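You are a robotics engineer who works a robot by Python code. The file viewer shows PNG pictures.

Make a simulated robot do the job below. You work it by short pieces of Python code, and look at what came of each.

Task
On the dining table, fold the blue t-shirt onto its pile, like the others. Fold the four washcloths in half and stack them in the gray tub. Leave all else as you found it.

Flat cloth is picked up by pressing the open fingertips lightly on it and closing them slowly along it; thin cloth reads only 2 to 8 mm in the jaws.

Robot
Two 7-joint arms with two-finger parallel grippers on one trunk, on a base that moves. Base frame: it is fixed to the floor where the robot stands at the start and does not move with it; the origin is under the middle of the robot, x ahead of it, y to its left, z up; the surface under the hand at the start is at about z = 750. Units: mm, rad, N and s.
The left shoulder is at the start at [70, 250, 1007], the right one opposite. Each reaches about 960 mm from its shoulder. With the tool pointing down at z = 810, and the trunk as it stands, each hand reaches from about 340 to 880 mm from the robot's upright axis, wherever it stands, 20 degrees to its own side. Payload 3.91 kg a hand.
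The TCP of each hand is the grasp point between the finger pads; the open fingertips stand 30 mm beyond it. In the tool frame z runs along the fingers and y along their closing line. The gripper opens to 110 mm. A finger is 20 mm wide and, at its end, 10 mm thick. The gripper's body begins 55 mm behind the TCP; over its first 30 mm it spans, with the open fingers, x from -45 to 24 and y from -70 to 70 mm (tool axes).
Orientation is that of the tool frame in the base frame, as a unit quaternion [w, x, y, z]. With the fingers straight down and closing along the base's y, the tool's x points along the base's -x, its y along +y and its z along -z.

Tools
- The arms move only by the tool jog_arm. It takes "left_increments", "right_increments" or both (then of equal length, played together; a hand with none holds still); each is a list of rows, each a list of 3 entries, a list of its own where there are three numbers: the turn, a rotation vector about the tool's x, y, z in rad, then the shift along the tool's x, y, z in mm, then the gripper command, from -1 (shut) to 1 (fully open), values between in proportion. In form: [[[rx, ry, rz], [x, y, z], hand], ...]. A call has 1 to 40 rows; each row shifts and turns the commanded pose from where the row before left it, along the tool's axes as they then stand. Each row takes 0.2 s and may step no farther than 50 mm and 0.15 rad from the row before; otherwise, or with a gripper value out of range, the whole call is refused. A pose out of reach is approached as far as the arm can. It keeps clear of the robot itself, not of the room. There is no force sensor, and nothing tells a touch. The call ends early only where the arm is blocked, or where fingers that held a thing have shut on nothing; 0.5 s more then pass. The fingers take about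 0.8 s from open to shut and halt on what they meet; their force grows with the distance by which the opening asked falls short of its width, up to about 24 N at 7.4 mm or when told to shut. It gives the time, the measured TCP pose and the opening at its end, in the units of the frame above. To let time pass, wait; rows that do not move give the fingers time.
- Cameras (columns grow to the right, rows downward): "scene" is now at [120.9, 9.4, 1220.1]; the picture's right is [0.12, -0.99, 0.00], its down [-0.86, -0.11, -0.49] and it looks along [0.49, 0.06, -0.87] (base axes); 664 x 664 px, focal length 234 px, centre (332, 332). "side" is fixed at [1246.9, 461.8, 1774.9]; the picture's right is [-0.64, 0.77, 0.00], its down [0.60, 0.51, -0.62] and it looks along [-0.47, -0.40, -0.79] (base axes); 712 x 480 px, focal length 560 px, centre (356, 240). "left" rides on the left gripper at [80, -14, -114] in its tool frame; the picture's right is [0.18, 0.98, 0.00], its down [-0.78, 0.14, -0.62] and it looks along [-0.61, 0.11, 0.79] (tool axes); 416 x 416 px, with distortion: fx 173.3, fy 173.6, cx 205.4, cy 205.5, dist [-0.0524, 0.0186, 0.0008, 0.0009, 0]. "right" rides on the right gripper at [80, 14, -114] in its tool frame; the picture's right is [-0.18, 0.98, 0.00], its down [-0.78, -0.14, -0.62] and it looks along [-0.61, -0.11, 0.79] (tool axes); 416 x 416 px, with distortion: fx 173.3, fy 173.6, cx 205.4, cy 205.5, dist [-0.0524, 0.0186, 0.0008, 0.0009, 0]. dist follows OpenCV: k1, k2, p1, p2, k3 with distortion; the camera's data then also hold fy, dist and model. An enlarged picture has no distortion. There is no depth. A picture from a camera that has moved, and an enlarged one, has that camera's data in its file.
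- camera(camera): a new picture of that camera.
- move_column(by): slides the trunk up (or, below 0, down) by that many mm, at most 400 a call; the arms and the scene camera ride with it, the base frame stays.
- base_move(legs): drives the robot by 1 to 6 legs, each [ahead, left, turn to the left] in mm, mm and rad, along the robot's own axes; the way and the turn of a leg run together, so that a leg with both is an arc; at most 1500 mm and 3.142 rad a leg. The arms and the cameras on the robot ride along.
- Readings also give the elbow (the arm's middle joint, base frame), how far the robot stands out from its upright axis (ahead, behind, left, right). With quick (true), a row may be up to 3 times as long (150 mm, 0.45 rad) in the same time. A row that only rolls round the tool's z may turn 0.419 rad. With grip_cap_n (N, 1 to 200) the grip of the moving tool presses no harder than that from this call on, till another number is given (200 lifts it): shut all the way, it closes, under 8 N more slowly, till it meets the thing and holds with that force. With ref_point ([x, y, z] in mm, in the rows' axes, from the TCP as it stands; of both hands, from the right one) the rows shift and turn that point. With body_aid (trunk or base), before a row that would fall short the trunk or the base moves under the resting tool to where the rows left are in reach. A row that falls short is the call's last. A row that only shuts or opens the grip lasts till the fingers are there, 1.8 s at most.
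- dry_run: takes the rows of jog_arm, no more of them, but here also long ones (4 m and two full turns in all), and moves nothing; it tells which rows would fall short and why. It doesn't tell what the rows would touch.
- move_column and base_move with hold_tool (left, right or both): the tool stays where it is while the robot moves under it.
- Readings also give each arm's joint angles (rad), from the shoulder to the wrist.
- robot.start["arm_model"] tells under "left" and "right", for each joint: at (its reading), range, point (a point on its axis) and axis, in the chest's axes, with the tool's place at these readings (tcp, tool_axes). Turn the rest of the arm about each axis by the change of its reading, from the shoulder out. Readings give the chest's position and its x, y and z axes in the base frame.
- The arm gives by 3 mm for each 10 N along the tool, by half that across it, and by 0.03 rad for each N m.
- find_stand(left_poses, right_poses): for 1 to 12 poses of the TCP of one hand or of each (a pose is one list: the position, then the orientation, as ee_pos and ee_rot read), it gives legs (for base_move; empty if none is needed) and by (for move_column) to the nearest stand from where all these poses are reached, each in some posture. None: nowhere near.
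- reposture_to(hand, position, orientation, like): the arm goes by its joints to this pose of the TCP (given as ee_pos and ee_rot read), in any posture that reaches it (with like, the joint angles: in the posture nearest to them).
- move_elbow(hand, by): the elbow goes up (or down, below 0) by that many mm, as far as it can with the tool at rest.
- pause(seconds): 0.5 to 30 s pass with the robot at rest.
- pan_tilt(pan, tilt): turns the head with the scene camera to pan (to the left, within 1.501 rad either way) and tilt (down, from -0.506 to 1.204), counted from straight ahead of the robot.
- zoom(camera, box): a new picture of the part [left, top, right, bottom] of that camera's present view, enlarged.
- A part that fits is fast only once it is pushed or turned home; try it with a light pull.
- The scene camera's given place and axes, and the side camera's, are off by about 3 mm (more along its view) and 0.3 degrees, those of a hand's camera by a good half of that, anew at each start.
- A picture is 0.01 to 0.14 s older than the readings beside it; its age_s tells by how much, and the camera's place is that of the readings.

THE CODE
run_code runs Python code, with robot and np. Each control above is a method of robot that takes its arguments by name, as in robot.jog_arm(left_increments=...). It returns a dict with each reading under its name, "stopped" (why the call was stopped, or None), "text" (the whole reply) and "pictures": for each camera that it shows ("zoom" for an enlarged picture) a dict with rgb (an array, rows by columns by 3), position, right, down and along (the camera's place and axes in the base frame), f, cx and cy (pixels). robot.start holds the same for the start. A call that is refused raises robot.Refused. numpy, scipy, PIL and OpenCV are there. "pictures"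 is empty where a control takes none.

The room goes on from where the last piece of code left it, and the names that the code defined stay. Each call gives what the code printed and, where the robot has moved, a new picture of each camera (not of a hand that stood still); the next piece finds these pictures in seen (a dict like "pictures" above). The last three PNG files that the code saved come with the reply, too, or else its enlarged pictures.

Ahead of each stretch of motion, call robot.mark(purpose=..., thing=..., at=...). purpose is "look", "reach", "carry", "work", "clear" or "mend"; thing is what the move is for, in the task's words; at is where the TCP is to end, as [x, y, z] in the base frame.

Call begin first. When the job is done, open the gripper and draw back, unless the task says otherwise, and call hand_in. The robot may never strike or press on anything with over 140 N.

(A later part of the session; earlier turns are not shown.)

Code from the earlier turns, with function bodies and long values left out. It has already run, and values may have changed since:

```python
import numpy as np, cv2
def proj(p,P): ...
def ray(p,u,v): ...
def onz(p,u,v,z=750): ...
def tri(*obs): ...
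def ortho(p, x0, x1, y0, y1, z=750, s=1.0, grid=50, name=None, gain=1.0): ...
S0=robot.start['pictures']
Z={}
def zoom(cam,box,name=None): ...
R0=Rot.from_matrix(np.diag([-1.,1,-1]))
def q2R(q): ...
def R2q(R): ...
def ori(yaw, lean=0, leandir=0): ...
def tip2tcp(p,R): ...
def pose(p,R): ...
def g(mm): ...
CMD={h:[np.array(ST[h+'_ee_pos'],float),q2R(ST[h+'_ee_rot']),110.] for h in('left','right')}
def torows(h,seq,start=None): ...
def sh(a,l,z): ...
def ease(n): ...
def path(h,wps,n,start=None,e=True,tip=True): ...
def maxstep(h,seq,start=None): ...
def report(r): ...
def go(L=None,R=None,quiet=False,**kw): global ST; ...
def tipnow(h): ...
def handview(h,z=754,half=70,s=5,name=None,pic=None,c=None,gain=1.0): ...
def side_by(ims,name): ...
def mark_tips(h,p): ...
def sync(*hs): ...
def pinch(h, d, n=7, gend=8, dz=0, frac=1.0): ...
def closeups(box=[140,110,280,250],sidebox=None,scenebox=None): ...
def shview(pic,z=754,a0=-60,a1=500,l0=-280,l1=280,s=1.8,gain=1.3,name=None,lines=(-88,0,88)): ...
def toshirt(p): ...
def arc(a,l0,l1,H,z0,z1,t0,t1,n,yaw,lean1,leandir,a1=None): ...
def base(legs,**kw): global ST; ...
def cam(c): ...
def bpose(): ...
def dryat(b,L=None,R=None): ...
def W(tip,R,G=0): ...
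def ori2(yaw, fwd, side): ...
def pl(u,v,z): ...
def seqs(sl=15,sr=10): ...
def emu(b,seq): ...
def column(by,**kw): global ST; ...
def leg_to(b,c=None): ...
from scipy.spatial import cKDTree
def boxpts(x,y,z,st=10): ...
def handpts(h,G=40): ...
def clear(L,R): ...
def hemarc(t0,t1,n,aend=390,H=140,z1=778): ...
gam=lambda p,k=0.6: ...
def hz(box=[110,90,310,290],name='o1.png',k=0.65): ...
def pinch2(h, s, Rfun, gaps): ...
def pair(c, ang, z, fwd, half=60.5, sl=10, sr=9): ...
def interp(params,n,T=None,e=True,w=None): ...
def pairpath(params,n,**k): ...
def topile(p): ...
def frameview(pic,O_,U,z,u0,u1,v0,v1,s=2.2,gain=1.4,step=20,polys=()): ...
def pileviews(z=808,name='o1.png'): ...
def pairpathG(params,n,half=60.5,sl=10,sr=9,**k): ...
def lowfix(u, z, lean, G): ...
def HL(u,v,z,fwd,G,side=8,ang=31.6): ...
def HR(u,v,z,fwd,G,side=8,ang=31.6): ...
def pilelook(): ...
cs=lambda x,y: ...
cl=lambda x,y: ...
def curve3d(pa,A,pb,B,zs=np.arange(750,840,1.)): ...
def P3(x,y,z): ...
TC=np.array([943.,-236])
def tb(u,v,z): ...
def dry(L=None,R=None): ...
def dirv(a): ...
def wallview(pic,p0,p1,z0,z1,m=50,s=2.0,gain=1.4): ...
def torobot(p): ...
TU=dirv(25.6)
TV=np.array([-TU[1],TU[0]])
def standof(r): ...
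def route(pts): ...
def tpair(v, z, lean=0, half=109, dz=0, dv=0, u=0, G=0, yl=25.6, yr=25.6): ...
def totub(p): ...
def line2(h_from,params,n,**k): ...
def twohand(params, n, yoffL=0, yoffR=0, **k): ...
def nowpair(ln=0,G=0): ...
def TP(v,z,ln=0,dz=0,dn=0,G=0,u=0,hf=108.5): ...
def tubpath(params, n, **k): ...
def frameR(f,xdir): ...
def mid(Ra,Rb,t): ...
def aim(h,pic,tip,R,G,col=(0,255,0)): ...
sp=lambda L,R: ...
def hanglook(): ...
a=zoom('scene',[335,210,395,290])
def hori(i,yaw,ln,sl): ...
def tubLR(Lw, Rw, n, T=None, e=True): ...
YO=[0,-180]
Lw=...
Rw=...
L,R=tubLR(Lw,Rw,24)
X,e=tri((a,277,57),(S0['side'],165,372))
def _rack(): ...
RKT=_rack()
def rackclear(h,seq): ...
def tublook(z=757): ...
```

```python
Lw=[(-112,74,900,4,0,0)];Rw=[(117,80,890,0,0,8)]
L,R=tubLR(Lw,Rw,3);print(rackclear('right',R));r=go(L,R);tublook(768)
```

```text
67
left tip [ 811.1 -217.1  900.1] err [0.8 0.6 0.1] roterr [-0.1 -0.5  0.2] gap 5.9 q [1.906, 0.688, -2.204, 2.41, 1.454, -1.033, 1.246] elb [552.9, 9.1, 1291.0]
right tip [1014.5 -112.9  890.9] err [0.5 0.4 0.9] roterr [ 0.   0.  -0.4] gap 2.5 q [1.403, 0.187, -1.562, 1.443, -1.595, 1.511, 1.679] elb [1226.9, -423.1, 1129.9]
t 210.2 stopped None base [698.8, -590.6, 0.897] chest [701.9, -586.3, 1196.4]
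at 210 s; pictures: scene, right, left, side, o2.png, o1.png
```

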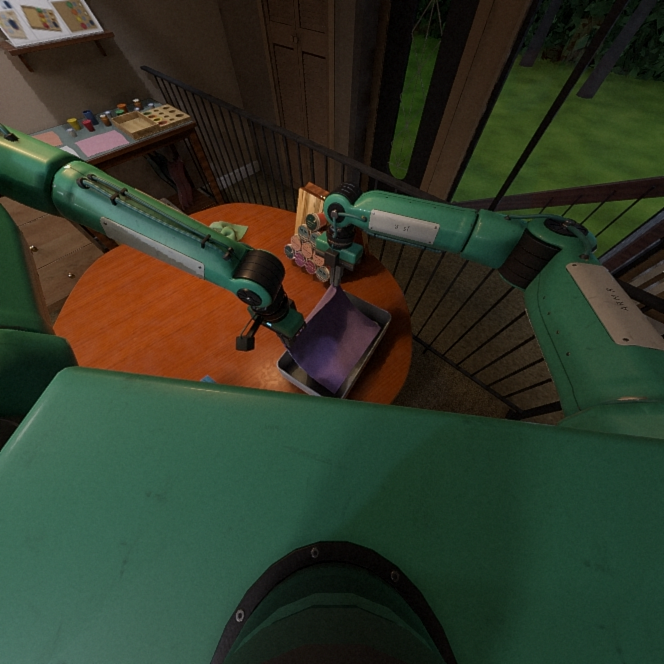

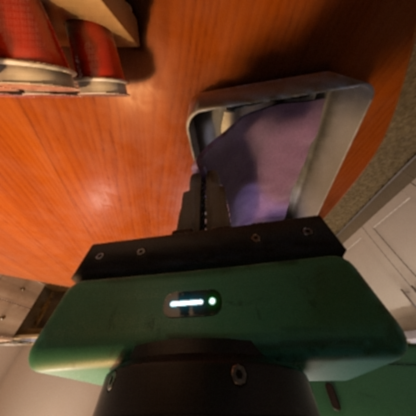

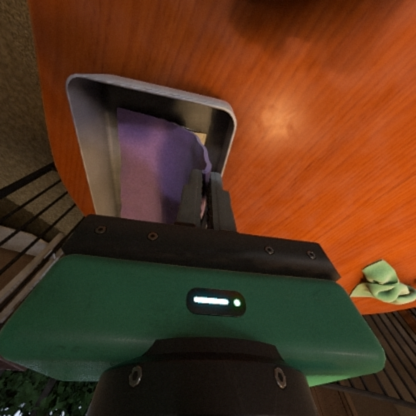

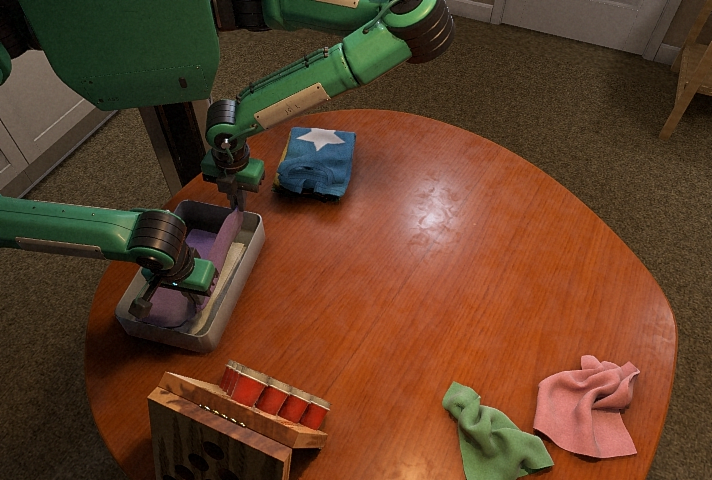

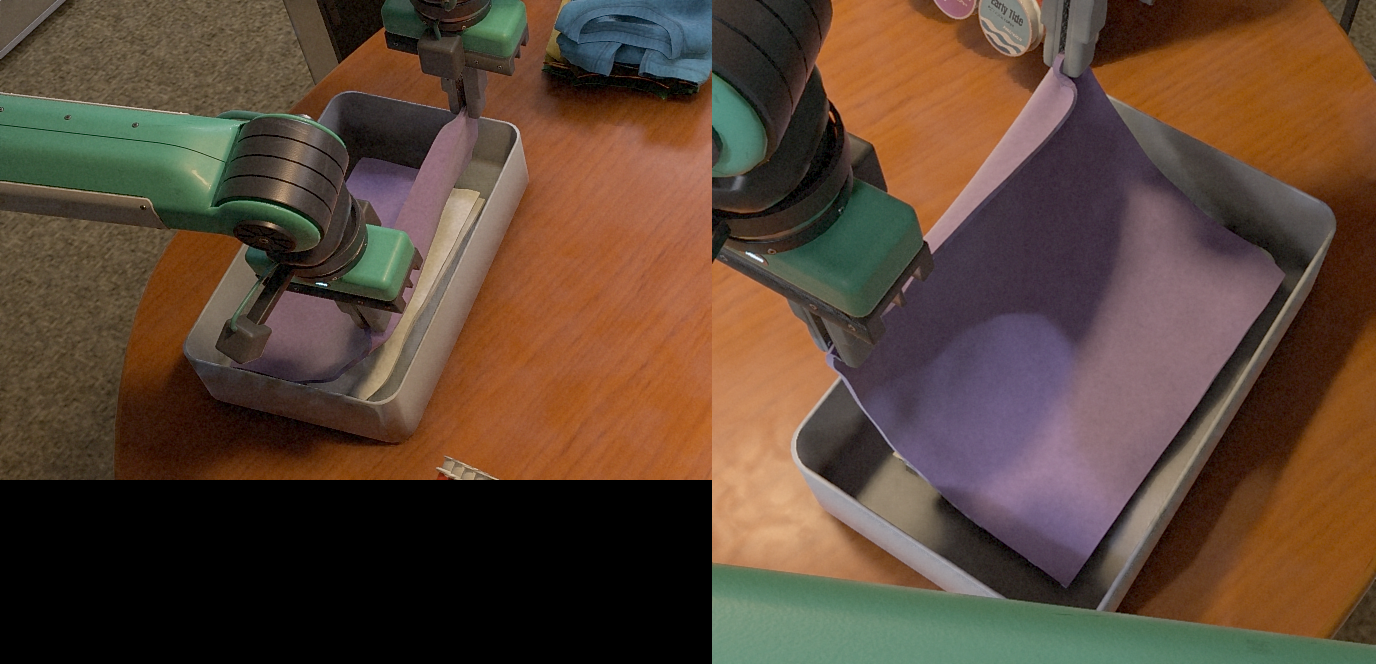

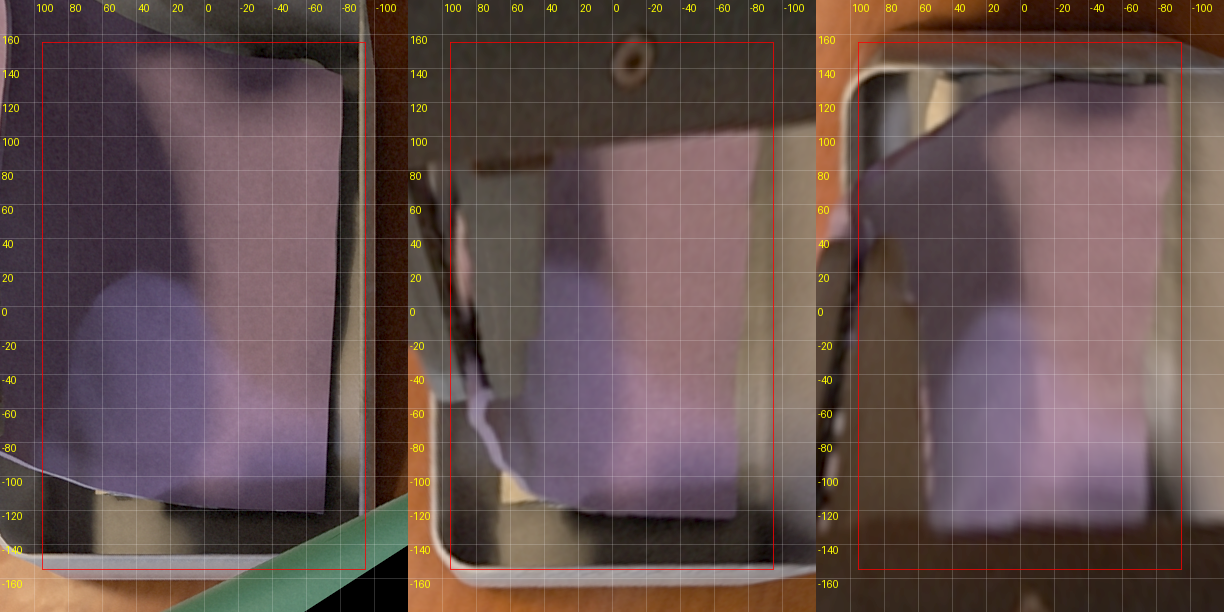

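```python
import inspect
tublook(772)
L,R=tubLR([(-111,56,872,0,0,0),(-110,10,832,-4,0,0),(-109,-28,795,-7,0,0),(-109,-43,782,-8,0,0)],
          [(117,45,868,0,0,8),(118,-2,830,-4,0,8),(119,-42,795,-7,0,8),(119,-57,782,-8,0,8)],14)
print(dry(L,R)); print(clear(L,R))
for a,b in zip(L,R): print(totub(a[0]+a[1].apply([0,0,30])),totub(b[0]+b[1].apply([0,0,30])))
```

```text
every row is in reach
{'stopped': None, 'text': 'every row is in reach', 'every row is in reach': '', 'pictures': {}}
[113, 113, 112, 112, 112, 112, 112, 112, 112, 112, 112, 112, 112, 112]
[-111.8   71.1  894.3] [117.   72.8 885.8]
[-111.5   66.8  887. ] [117.   63.5 880.2]
[-111.2   61.   878.5] [117.   53.  873.4]
[-110.9   53.7  869.3] [117.   41.7 865.6]
[-110.7   43.9  859.8] [117.1  30.3 857. ]
[-110.4   32.2  850.2] [117.4  18.9 847.7]
[-110.2   19.8  840.4] [117.7   7.5 838.1]
[-110.     8.1  830.2] [118.   -4.  828.3]
[-109.6   -2.5  819.9] [118.4 -15.2 818.6]
[-109.3  -12.5  809.9] [118.7 -25.8 809.3]
[-109.   -21.7  800.9] [119.  -35.5 800.7]
[-109.   -30.1  793.1] [119.  -44.2 793.1]
[-109.   -37.4  786.8] [119.  -51.4 786.8]
[-109.  -43.  782.] [119. -57. 782.]
at 211 s; pictures: scene, side, o2.png, o1.png
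```

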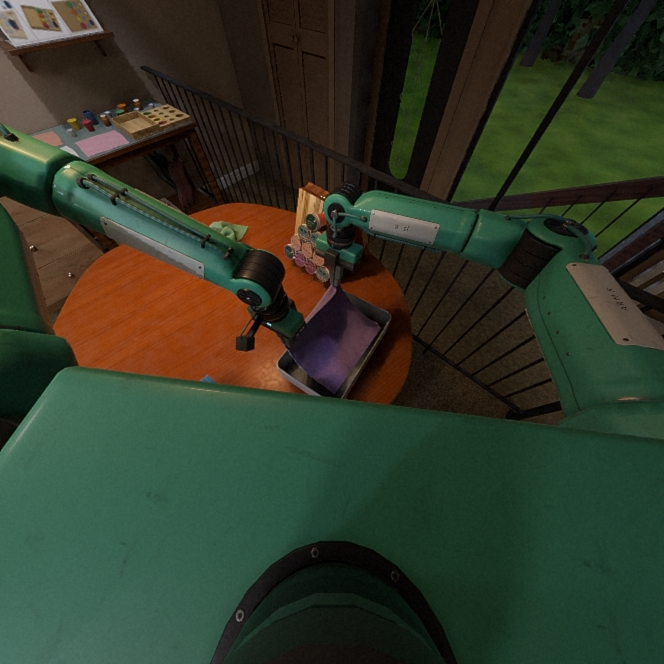

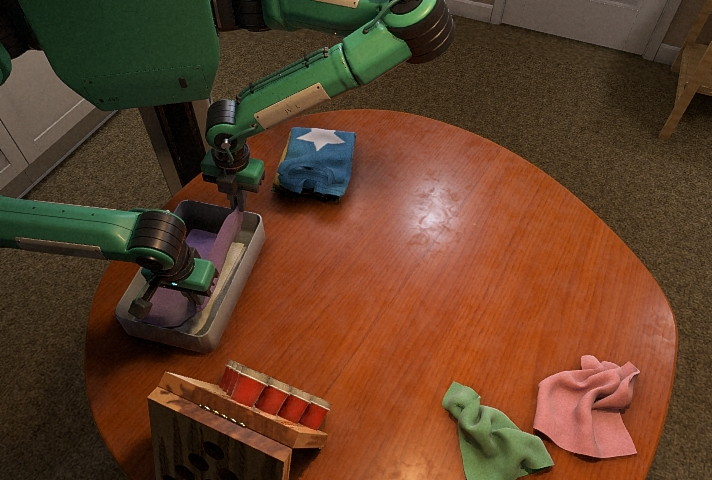

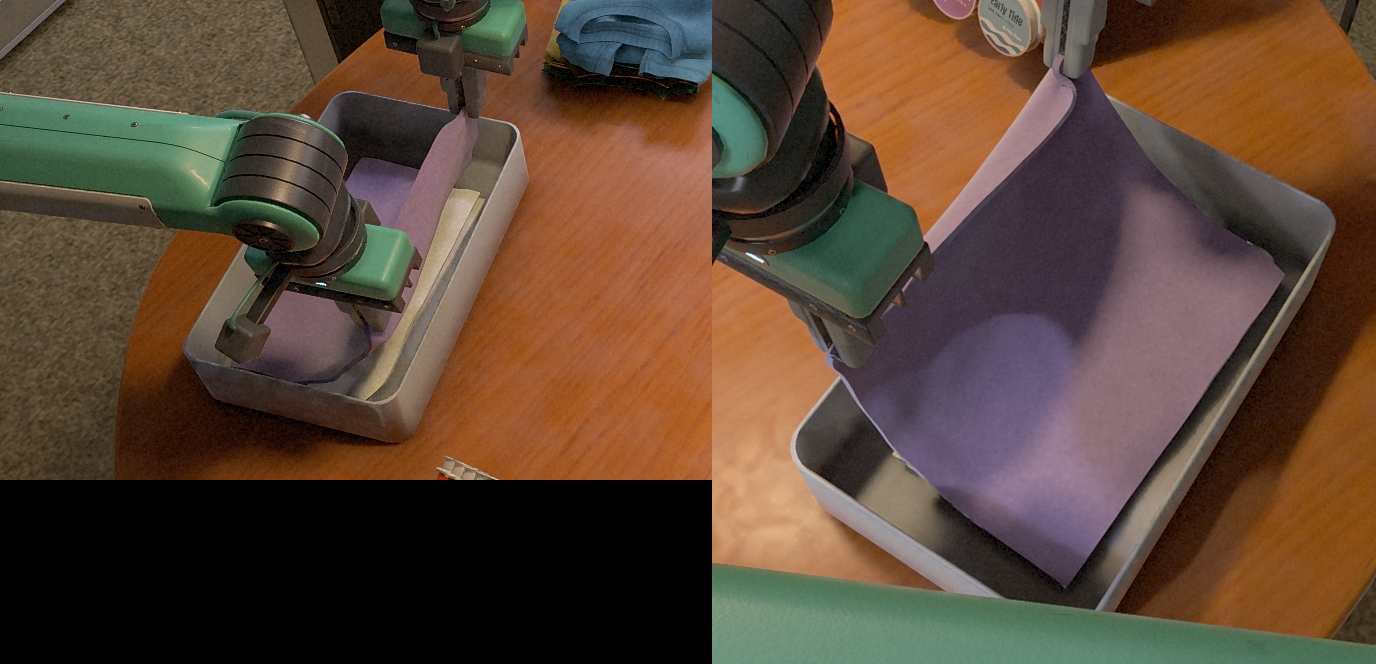

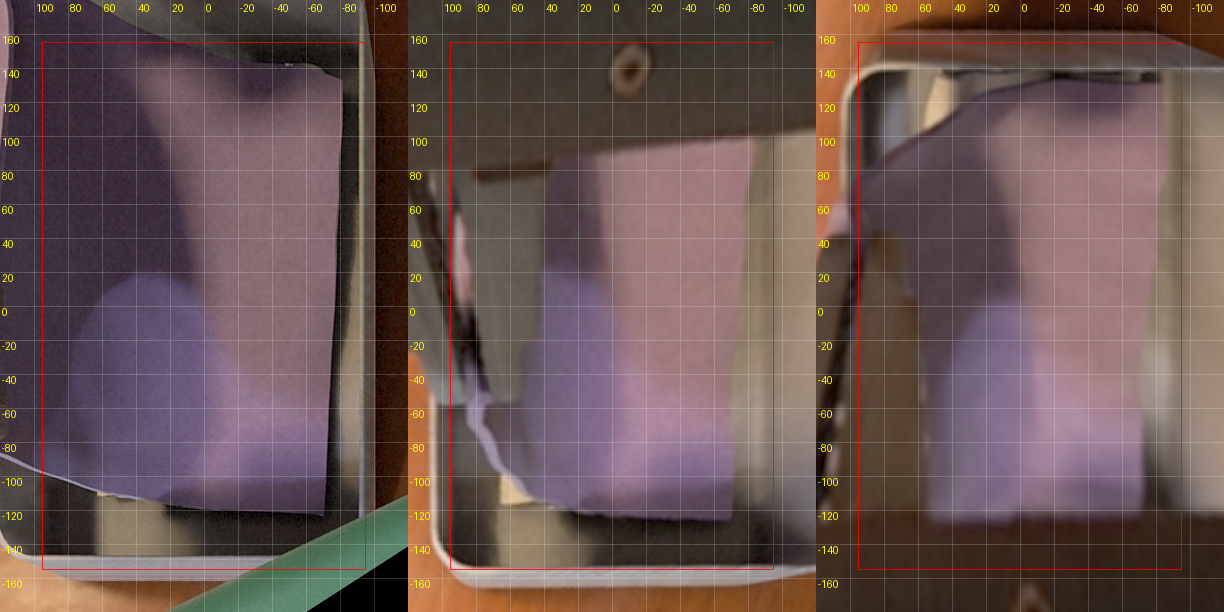

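```python
L,R=tubLR([(-111,54,874,0,0,0),(-110,8,846,-4,0,0),(-109,-28,808,-7,0,0),(-109,-43,783,-8,0,0)],
          [(117,42,872,0,0,8),(118,-4,846,-4,0,8),(119,-42,808,-6,0,8),(119,-57,783,-6,0,8)],14)
robot.mark(purpose='work',thing='purple washcloth',at=[float(v) for v in L[-1][0]])
r=go(L,R)
tublook(775)
```

```text
left tip [ 866.2 -322.9  782.9] err [ 3.  -1.  -0.1] roterr [-0.1  0.1  0.1] gap 5.9 q [1.593, 0.11, -2.218, 2.213, 1.192, -1.19, 1.686] elb [776.9, -51.0, 1192.0]
right tip [1076.3 -236.3  782.7] err [ 1.3 -0.4 -0.3] roterr [ 0.1  0.1 -0.2] gap 2.5 q [1.225, 0.562, -1.644, 1.784, -1.791, 1.255, 1.737] elb [1297.1, -560.9, 1076.1]
t 214.1 stopped None base [698.8, -590.6, 0.897] chest [703.2, -587.6, 1195.3]
at 214 s; pictures: scene, right, left, side, o2.png, o1.png
```

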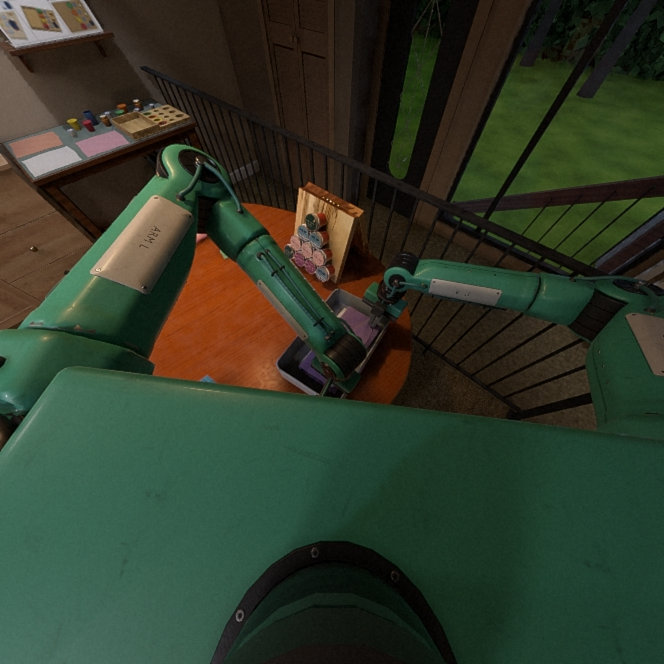

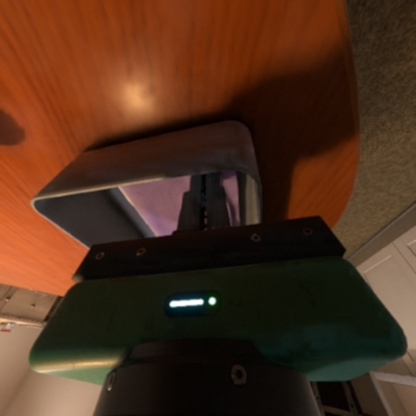

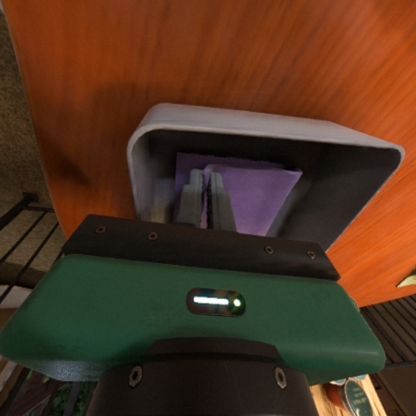

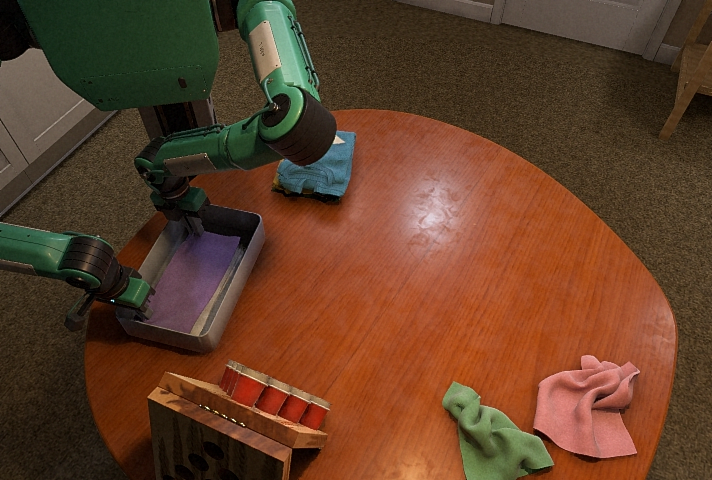

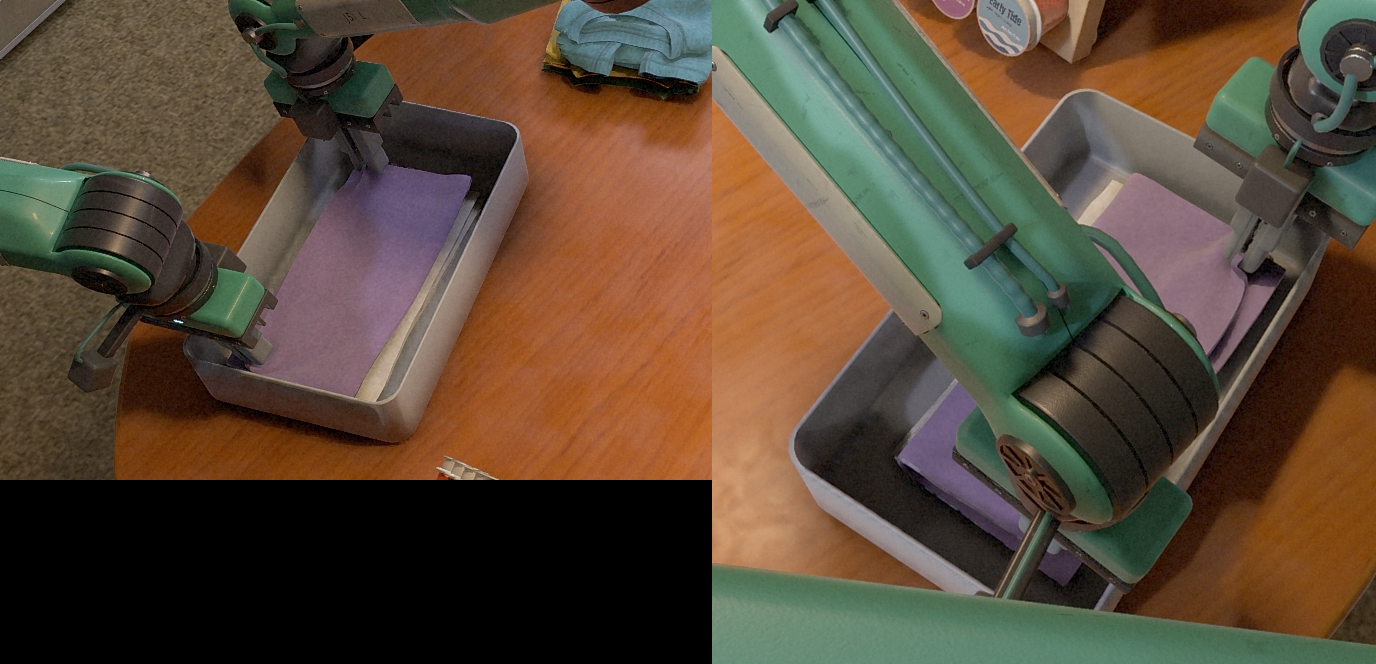

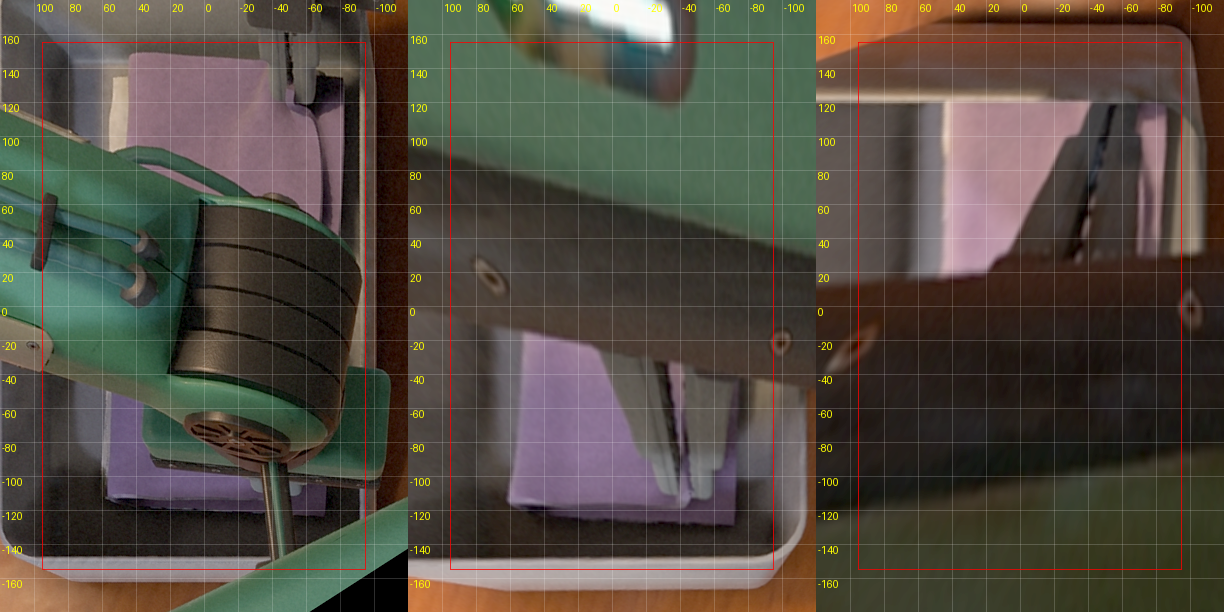

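```python
Z['l2']=zoom('left',[150,120,290,260]);Z['r2']=zoom('right',[140,130,280,270]);side_by([gam(Z['l2'],.6),gam(Z['r2'],.7)],'o1.png')
Z['d2']=zoom('side',[115,205,265,355]); frameview(Z['d2'],TC,TU,778,-180,180,-120,120,s=2.5,gain=1.6,polys=[[(155,95),(155,-95),(-155,-95),(-155,95)]]).save('o2.png')
```

```text
at 214 s; pictures: o1.png, o2.png
```

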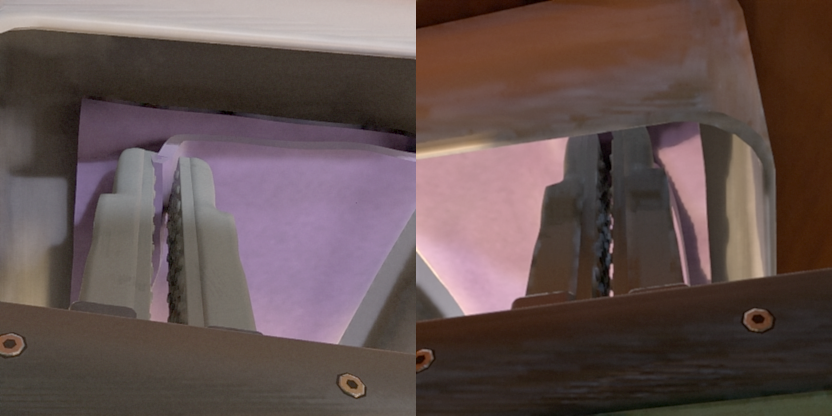

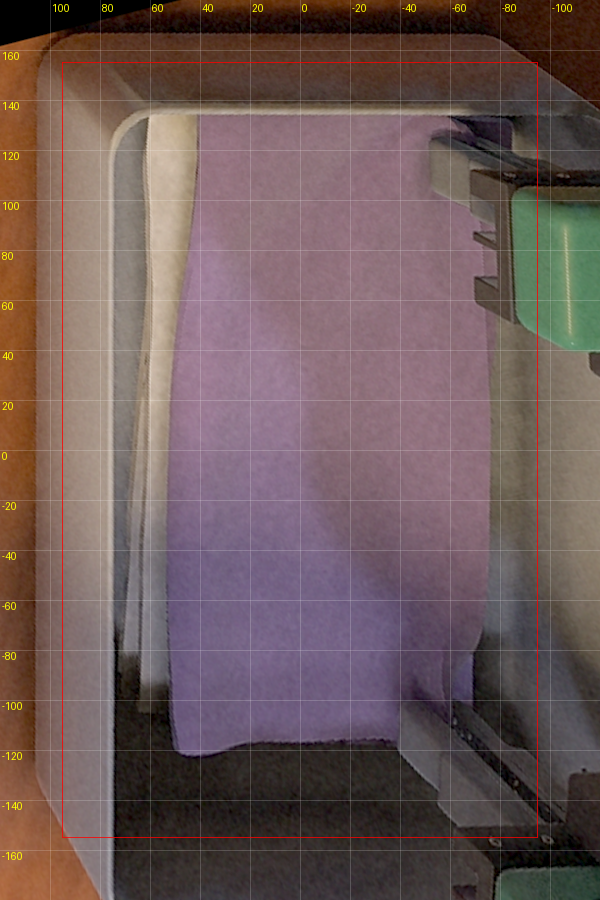

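```python
L1,R1=tubLR([(-110,-48,783,-6,22,0)],[(119,-59,783,-4,20,8)],3)
sv={h:list(CMD[h]) for h in CMD}
CMD['left']=list(L1[-1]);CMD['right']=list(R1[-1])
L2,R2=tubLR([(-110,-59,790,-2,22,0),(-110,-62,815,0,22,0),(-110,-50,900,0,30,0)],[(119,-64,790,-1,20,8),(119,-65,815,0,20,8),(119,-55,900,0,30,8)],7,T=[0,1,2,4.5])
for h in CMD: CMD[h]=sv[h]
L=L1+L2;R=R1+R2
print(dry(L,R)['text'])
robot.mark(purpose='clear',thing='purple washcloth',at=[float(v) for v in L[-1][0]])
r=go(L,R)
tublook(777)
```

```text
every row is in reach
every row is in reach
left tip [ 866.1 -328.6  899.2] err [ 0.6  0.  -0.8] roterr [-0.1 -0.1  0.1] gap 30.1 q [1.78, 0.276, -2.004, 2.375, 1.435, -1.166, 1.62] elb [717.9, -24.1, 1269.0]
right tip [1074.3 -234.   900.1] err [0.4 0.3 0.1] roterr [-0.2  0.4  0.1] gap 29.4 q [1.4, 0.525, -1.559, 1.827, -1.59, 1.508, 1.763] elb [1302.0, -535.2, 1135.9]
t 217.5 stopped None base [698.8, -590.6, 0.897] chest [703.0, -587.4, 1195.4]
at 217 s; pictures: scene, right, left, side, o2.png, o1.png
```

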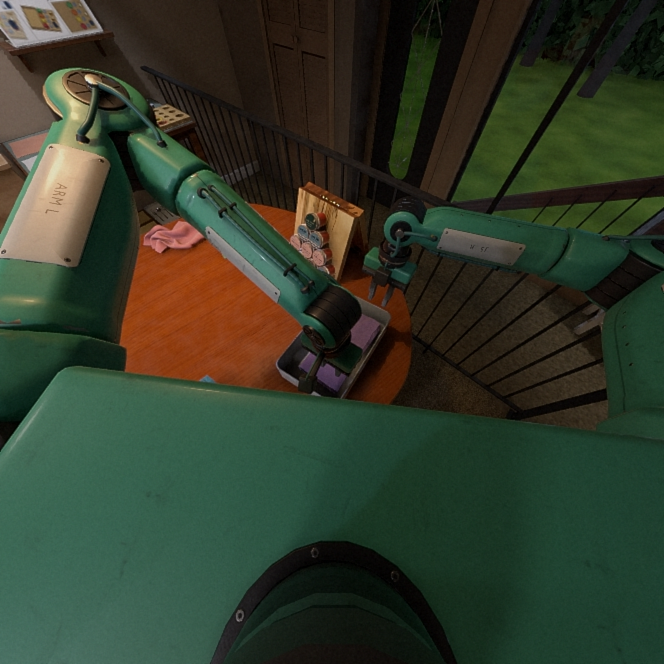

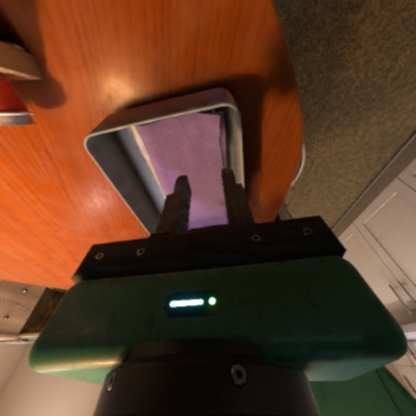

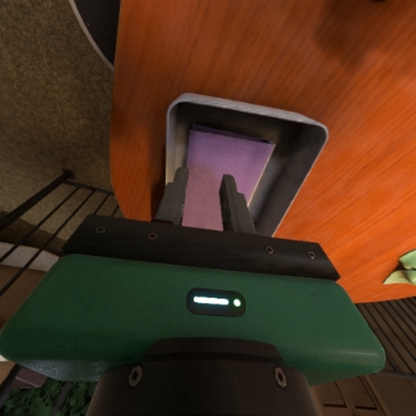

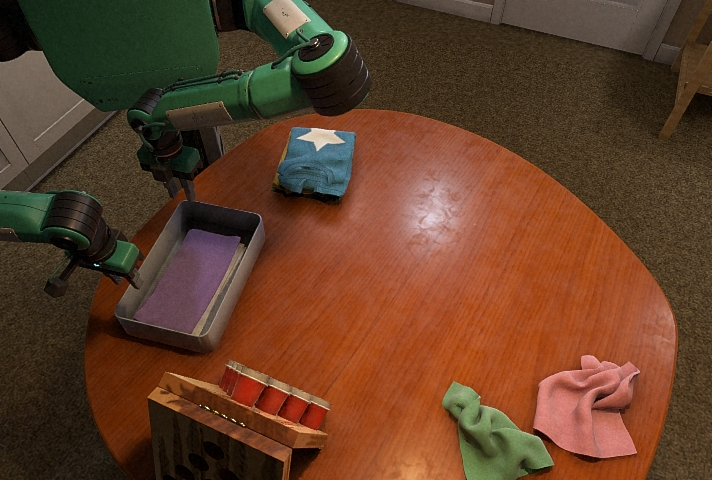

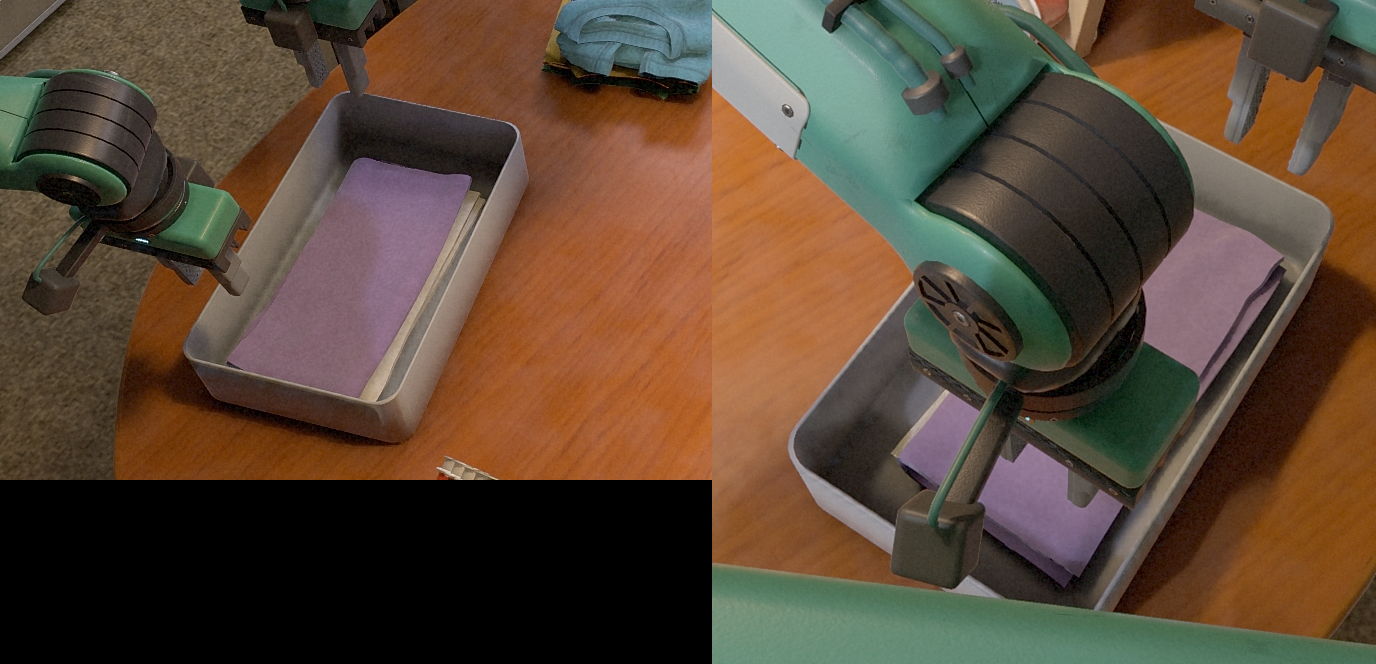

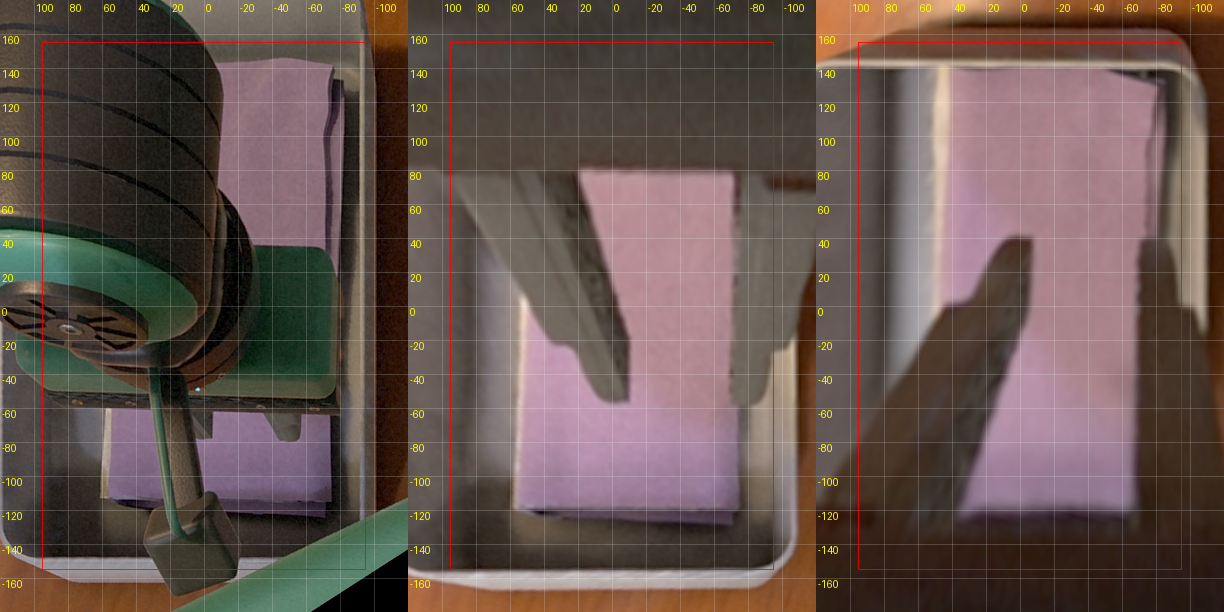

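```python
Z['dg']=zoom('side',[425,360,565,480]);Z['dp']=zoom('side',[520,340,650,470]);Z['sp']=zoom('scene',[135,200,215,280]);
side_by([gam(Z['dg'],.8),gam(Z['dp'],.8)],'o1.png')
print(Z['d_green']['rgb'].shape,Z['s2_green']['rgb'].shape,Z['s2_green']['position'])
side_by([gam(Z['s2_green'],.8),gam(Z['s2_pink'],.8)],'o2.png')
side_by([ortho(Z['dg'],740,940,290,570,z=756,s=2.5,grid=20),ortho(Z['s2_green'],740,940,290,570,z=756,s=2.5,grid=20)],'o3.png')
print([k_ for k_ in Z])
```

```text
(480, 712, 3) (664, 664, 3) [ 132.4  201.8 1319.1]
['r_pile', 's_pile', 'd_pile', 'd_pg', 'd_pw', 's_cl', 'd_sh', 's_sh', 's_pile2', 'd_tub', 's_tub', 'd', 's', 'l', 'r', 'dw', 'sw', 's2_pink', 's2_green', 's2_purp', 'd_pink', 'd_green', 'd_purp', 's3_purp', 'l3_purp', 'l2', 'r2', 'd2', 'dg', 'dp', 'sp']
at 217 s; pictures: o1.png, o2.png, o3.png
```

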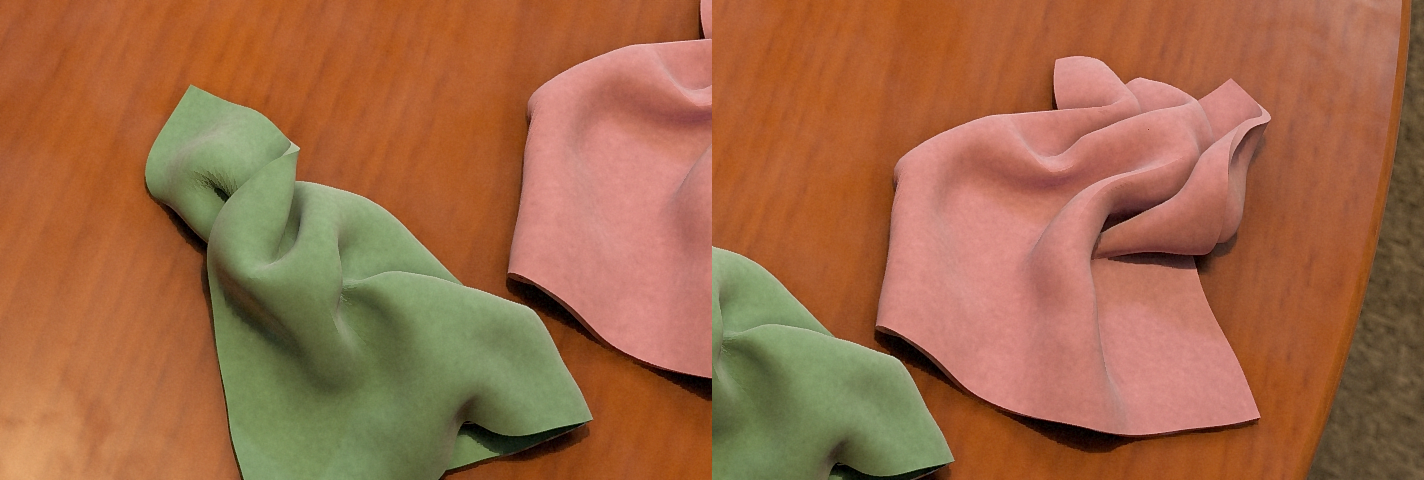

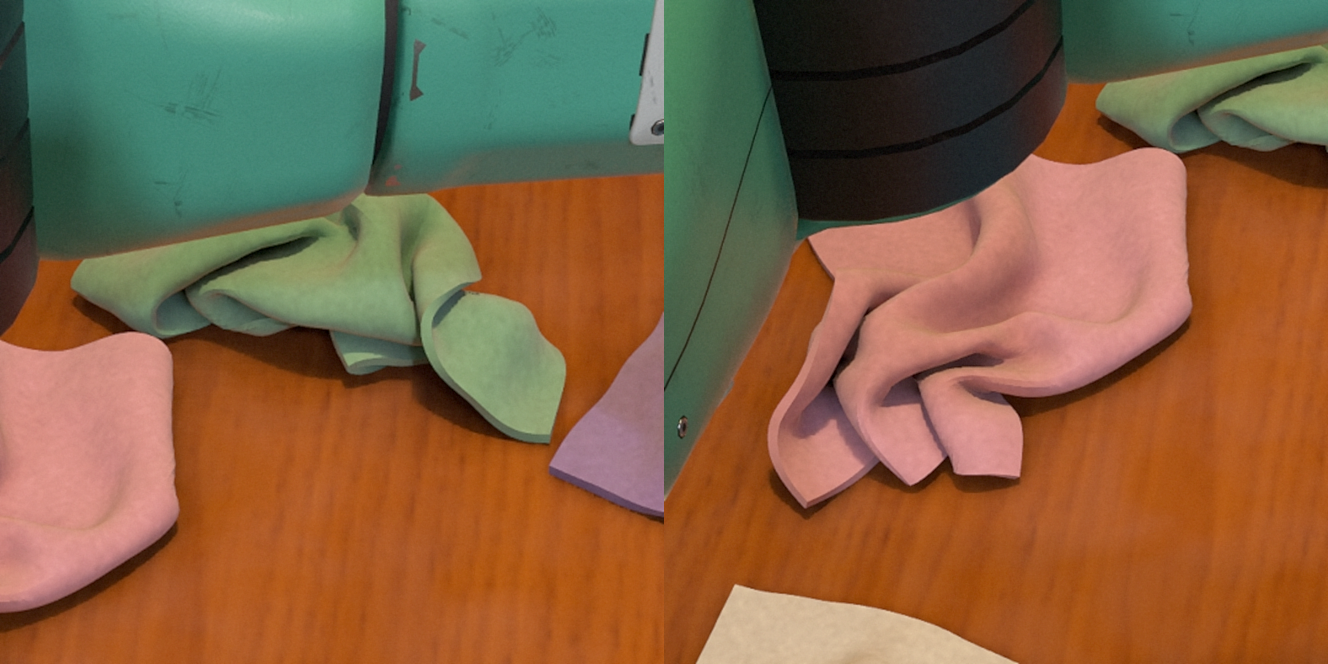

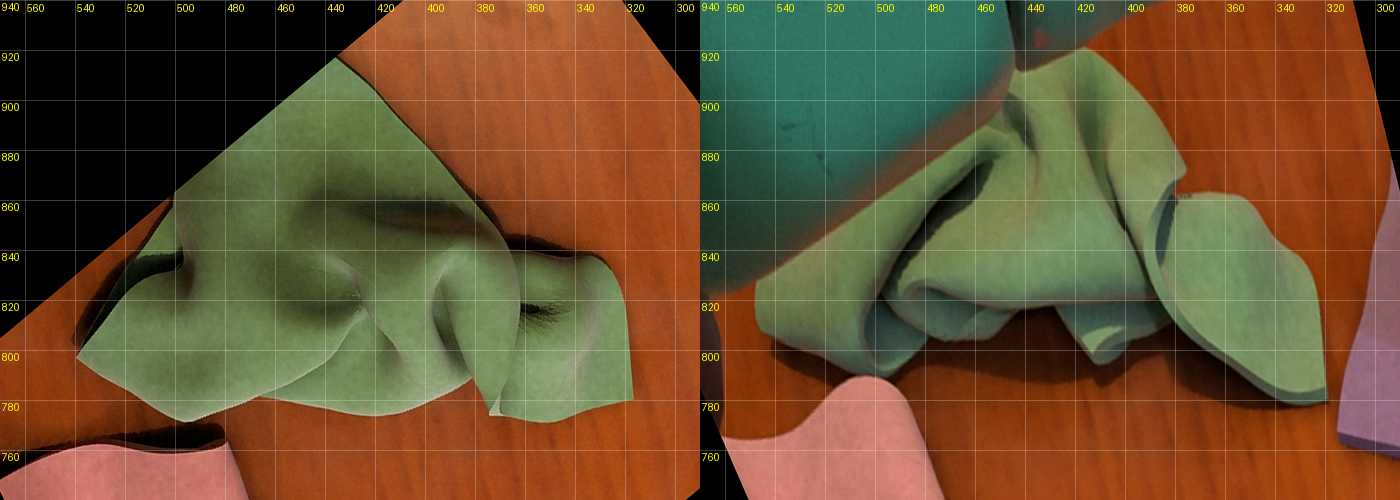

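```python
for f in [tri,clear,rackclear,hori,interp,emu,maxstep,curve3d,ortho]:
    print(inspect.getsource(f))
kk=140/712
print(tri(Z['dg'],(192,85),Z['s2_green'],(550,442)) if True else None)
for ln in (0,5,8,12):
    R=ori(100,ln,260)
    L=path('left',[((850,-100,905),ori(50),35),((800,250,840),ori(92,ln,260),35),((790,334,749),R,35)],22)
    print(ln,dry(L)['text'][:300])
```

```text
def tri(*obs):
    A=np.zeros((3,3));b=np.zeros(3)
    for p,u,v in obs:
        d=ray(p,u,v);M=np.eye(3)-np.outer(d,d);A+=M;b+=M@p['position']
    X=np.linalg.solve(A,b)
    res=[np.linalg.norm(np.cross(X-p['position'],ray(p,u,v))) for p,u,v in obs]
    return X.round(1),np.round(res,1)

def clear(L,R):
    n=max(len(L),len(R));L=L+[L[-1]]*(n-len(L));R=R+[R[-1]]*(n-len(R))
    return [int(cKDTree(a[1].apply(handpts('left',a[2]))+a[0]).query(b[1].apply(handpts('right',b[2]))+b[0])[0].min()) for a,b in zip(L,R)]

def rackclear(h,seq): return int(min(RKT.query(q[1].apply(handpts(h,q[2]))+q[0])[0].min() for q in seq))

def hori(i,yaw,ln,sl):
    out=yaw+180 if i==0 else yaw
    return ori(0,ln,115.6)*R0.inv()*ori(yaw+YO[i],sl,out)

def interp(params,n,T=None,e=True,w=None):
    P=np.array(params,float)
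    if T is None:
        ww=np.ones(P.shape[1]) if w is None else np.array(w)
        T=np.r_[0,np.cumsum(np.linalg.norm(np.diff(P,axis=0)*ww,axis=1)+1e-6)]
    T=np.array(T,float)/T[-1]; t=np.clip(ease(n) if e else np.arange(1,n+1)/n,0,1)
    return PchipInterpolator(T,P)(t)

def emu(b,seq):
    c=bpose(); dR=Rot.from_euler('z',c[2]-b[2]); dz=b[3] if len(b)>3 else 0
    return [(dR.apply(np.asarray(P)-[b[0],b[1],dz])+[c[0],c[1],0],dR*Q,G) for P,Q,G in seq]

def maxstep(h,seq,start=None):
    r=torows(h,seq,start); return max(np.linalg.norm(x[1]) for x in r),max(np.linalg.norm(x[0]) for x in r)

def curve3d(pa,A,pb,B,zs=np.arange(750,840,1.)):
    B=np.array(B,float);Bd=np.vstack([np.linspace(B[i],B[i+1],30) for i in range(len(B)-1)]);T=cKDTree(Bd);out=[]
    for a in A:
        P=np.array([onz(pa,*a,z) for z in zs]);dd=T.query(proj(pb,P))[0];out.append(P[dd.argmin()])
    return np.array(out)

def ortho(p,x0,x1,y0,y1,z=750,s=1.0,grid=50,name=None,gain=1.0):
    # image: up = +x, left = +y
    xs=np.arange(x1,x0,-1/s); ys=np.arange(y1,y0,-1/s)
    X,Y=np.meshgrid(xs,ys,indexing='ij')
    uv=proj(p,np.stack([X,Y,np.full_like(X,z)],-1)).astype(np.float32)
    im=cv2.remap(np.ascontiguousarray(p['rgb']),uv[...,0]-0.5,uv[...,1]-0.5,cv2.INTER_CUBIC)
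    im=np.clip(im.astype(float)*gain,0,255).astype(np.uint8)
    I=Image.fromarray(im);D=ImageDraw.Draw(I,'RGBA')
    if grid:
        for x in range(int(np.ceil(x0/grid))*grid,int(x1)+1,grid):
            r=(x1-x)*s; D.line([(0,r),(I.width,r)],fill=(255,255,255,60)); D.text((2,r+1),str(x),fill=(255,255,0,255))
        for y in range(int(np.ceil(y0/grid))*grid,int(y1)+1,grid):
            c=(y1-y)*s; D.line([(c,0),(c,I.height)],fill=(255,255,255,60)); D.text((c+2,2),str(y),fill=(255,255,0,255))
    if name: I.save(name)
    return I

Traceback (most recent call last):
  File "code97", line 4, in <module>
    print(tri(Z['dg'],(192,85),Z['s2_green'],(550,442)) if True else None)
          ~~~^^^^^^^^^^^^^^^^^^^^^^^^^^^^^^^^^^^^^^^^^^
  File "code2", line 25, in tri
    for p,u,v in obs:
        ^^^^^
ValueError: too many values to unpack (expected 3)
at 217 s; pictures: none, as the robot has not moved
```

```python
print(tri((Z['dg'],192,85),(Z['s2_green'],550,435)))
print(tri((Z['dg'],298,150),(Z['s2_green'],425,315)))
print(tri((Z['dg'],250,108),(Z['s2_green'],480,410)))
for ln in (0,5,8,12):
    R=ori(100,ln,260)
    L=path('left',[((850,-100,905),ori(50),35),((800,250,840),ori(92,ln,260),35),((790,334,749),R,35)],22)
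    print(ln,dry(L)['text'][:300])
```

```text
(array([781.6, 318.5, 759.3]), array([0.7, 0.7]))
(array([792.8, 378.2, 794.4]), array([0.8, 0.8]))
(array([777.3, 347.7, 767.6]), array([1.2, 1.2]))
left hand would fall short: row 22 (row 22: the arm is stretched; short by 20.0 mm and 0.017 rad; the last pose is in reach with the trunk moved by -100.0 mm; with body_aid the robot looks for a place from which the rows are in reach)
0 left hand would fall short: row 22 (row 22: the arm is stretched; short by 20.0 mm and 0.017 rad; the last pose is in reach with the trunk moved by -100.0 mm; with body_aid the robot looks for a place from which the rows are in reach)
every row is in reach
5 every row is in reach
every row is in reach
8 every row is in reach
every row is in reach
12 every row is in reach
at 217 s; pictures: scene, side
```

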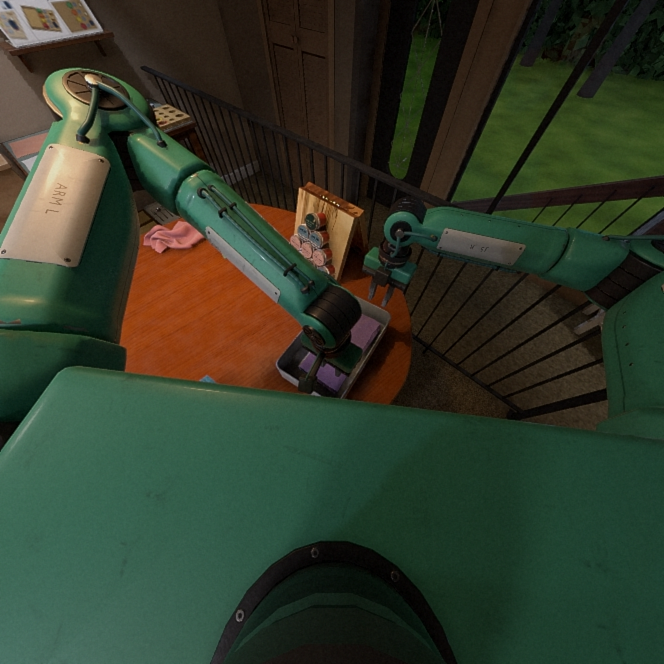

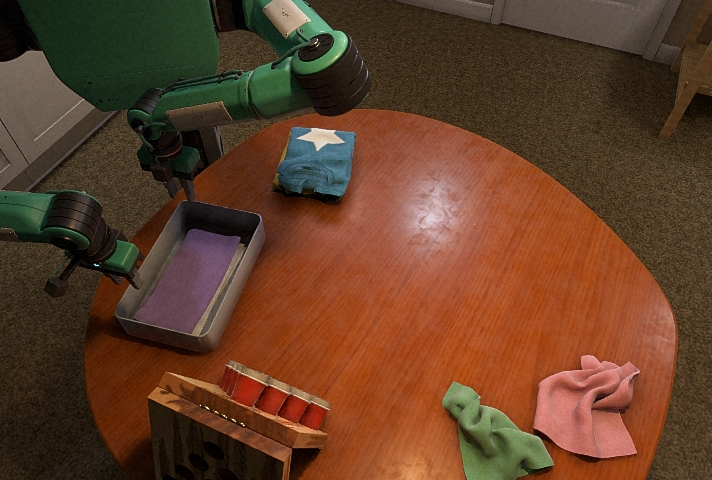

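```python
Rg=ori(98,7,278)
Uu=dirv(98);Nn=dirv(8)
A=np.array([781,318.5]);c=A+15*Uu+(17.5-3)*Nn
L=path('left',[((845,-100,905),ori(48),35),((806,240,850),ori(90,6,278),35),((*c,792),Rg,35)],20)
print(c,maxstep('left',L),dry(L)['text'])
robot.mark(purpose='reach',thing='green washcloth',at=[float(v) for v in L[-1][0]])
r=go(L)
side_by([handview('left',z=760),handview('left',z=760,half=200,s=1.75)],'o1.png')
Z['sg']=zoom('scene',[190,195,270,275]);gam(Z['sg'],.8).save('o2.png')
```

```text
every row is in reach
[793.27129048 335.372031  ] (np.float64(43.51578823604075), np.float64(0.09170855489255994)) every row is in reach
left tip [793.1 335.6 792.2] err [-0.3  0.2  0.2] roterr [ 0.  -0.2  0.1] gap 33.2 q [1.443, 0.574, -2.037, 0.578, 1.883, -1.103, 0.808] elb [604.9, 12.9, 1143.2]
right tip [1073.8 -233.7  899.6] err [-0.2  0.6 -0.4] roterr [-0.2  0.3  0.2] gap 29.4 q [1.407, 0.527, -1.567, 1.831, -1.588, 1.501, 1.765] elb [1302.0, -535.0, 1137.9]
t 222.6 stopped None base [698.8, -590.6, 0.897] chest [702.7, -586.4, 1195.8]
at 223 s; pictures: scene, left, side, o1.png, o2.png
```

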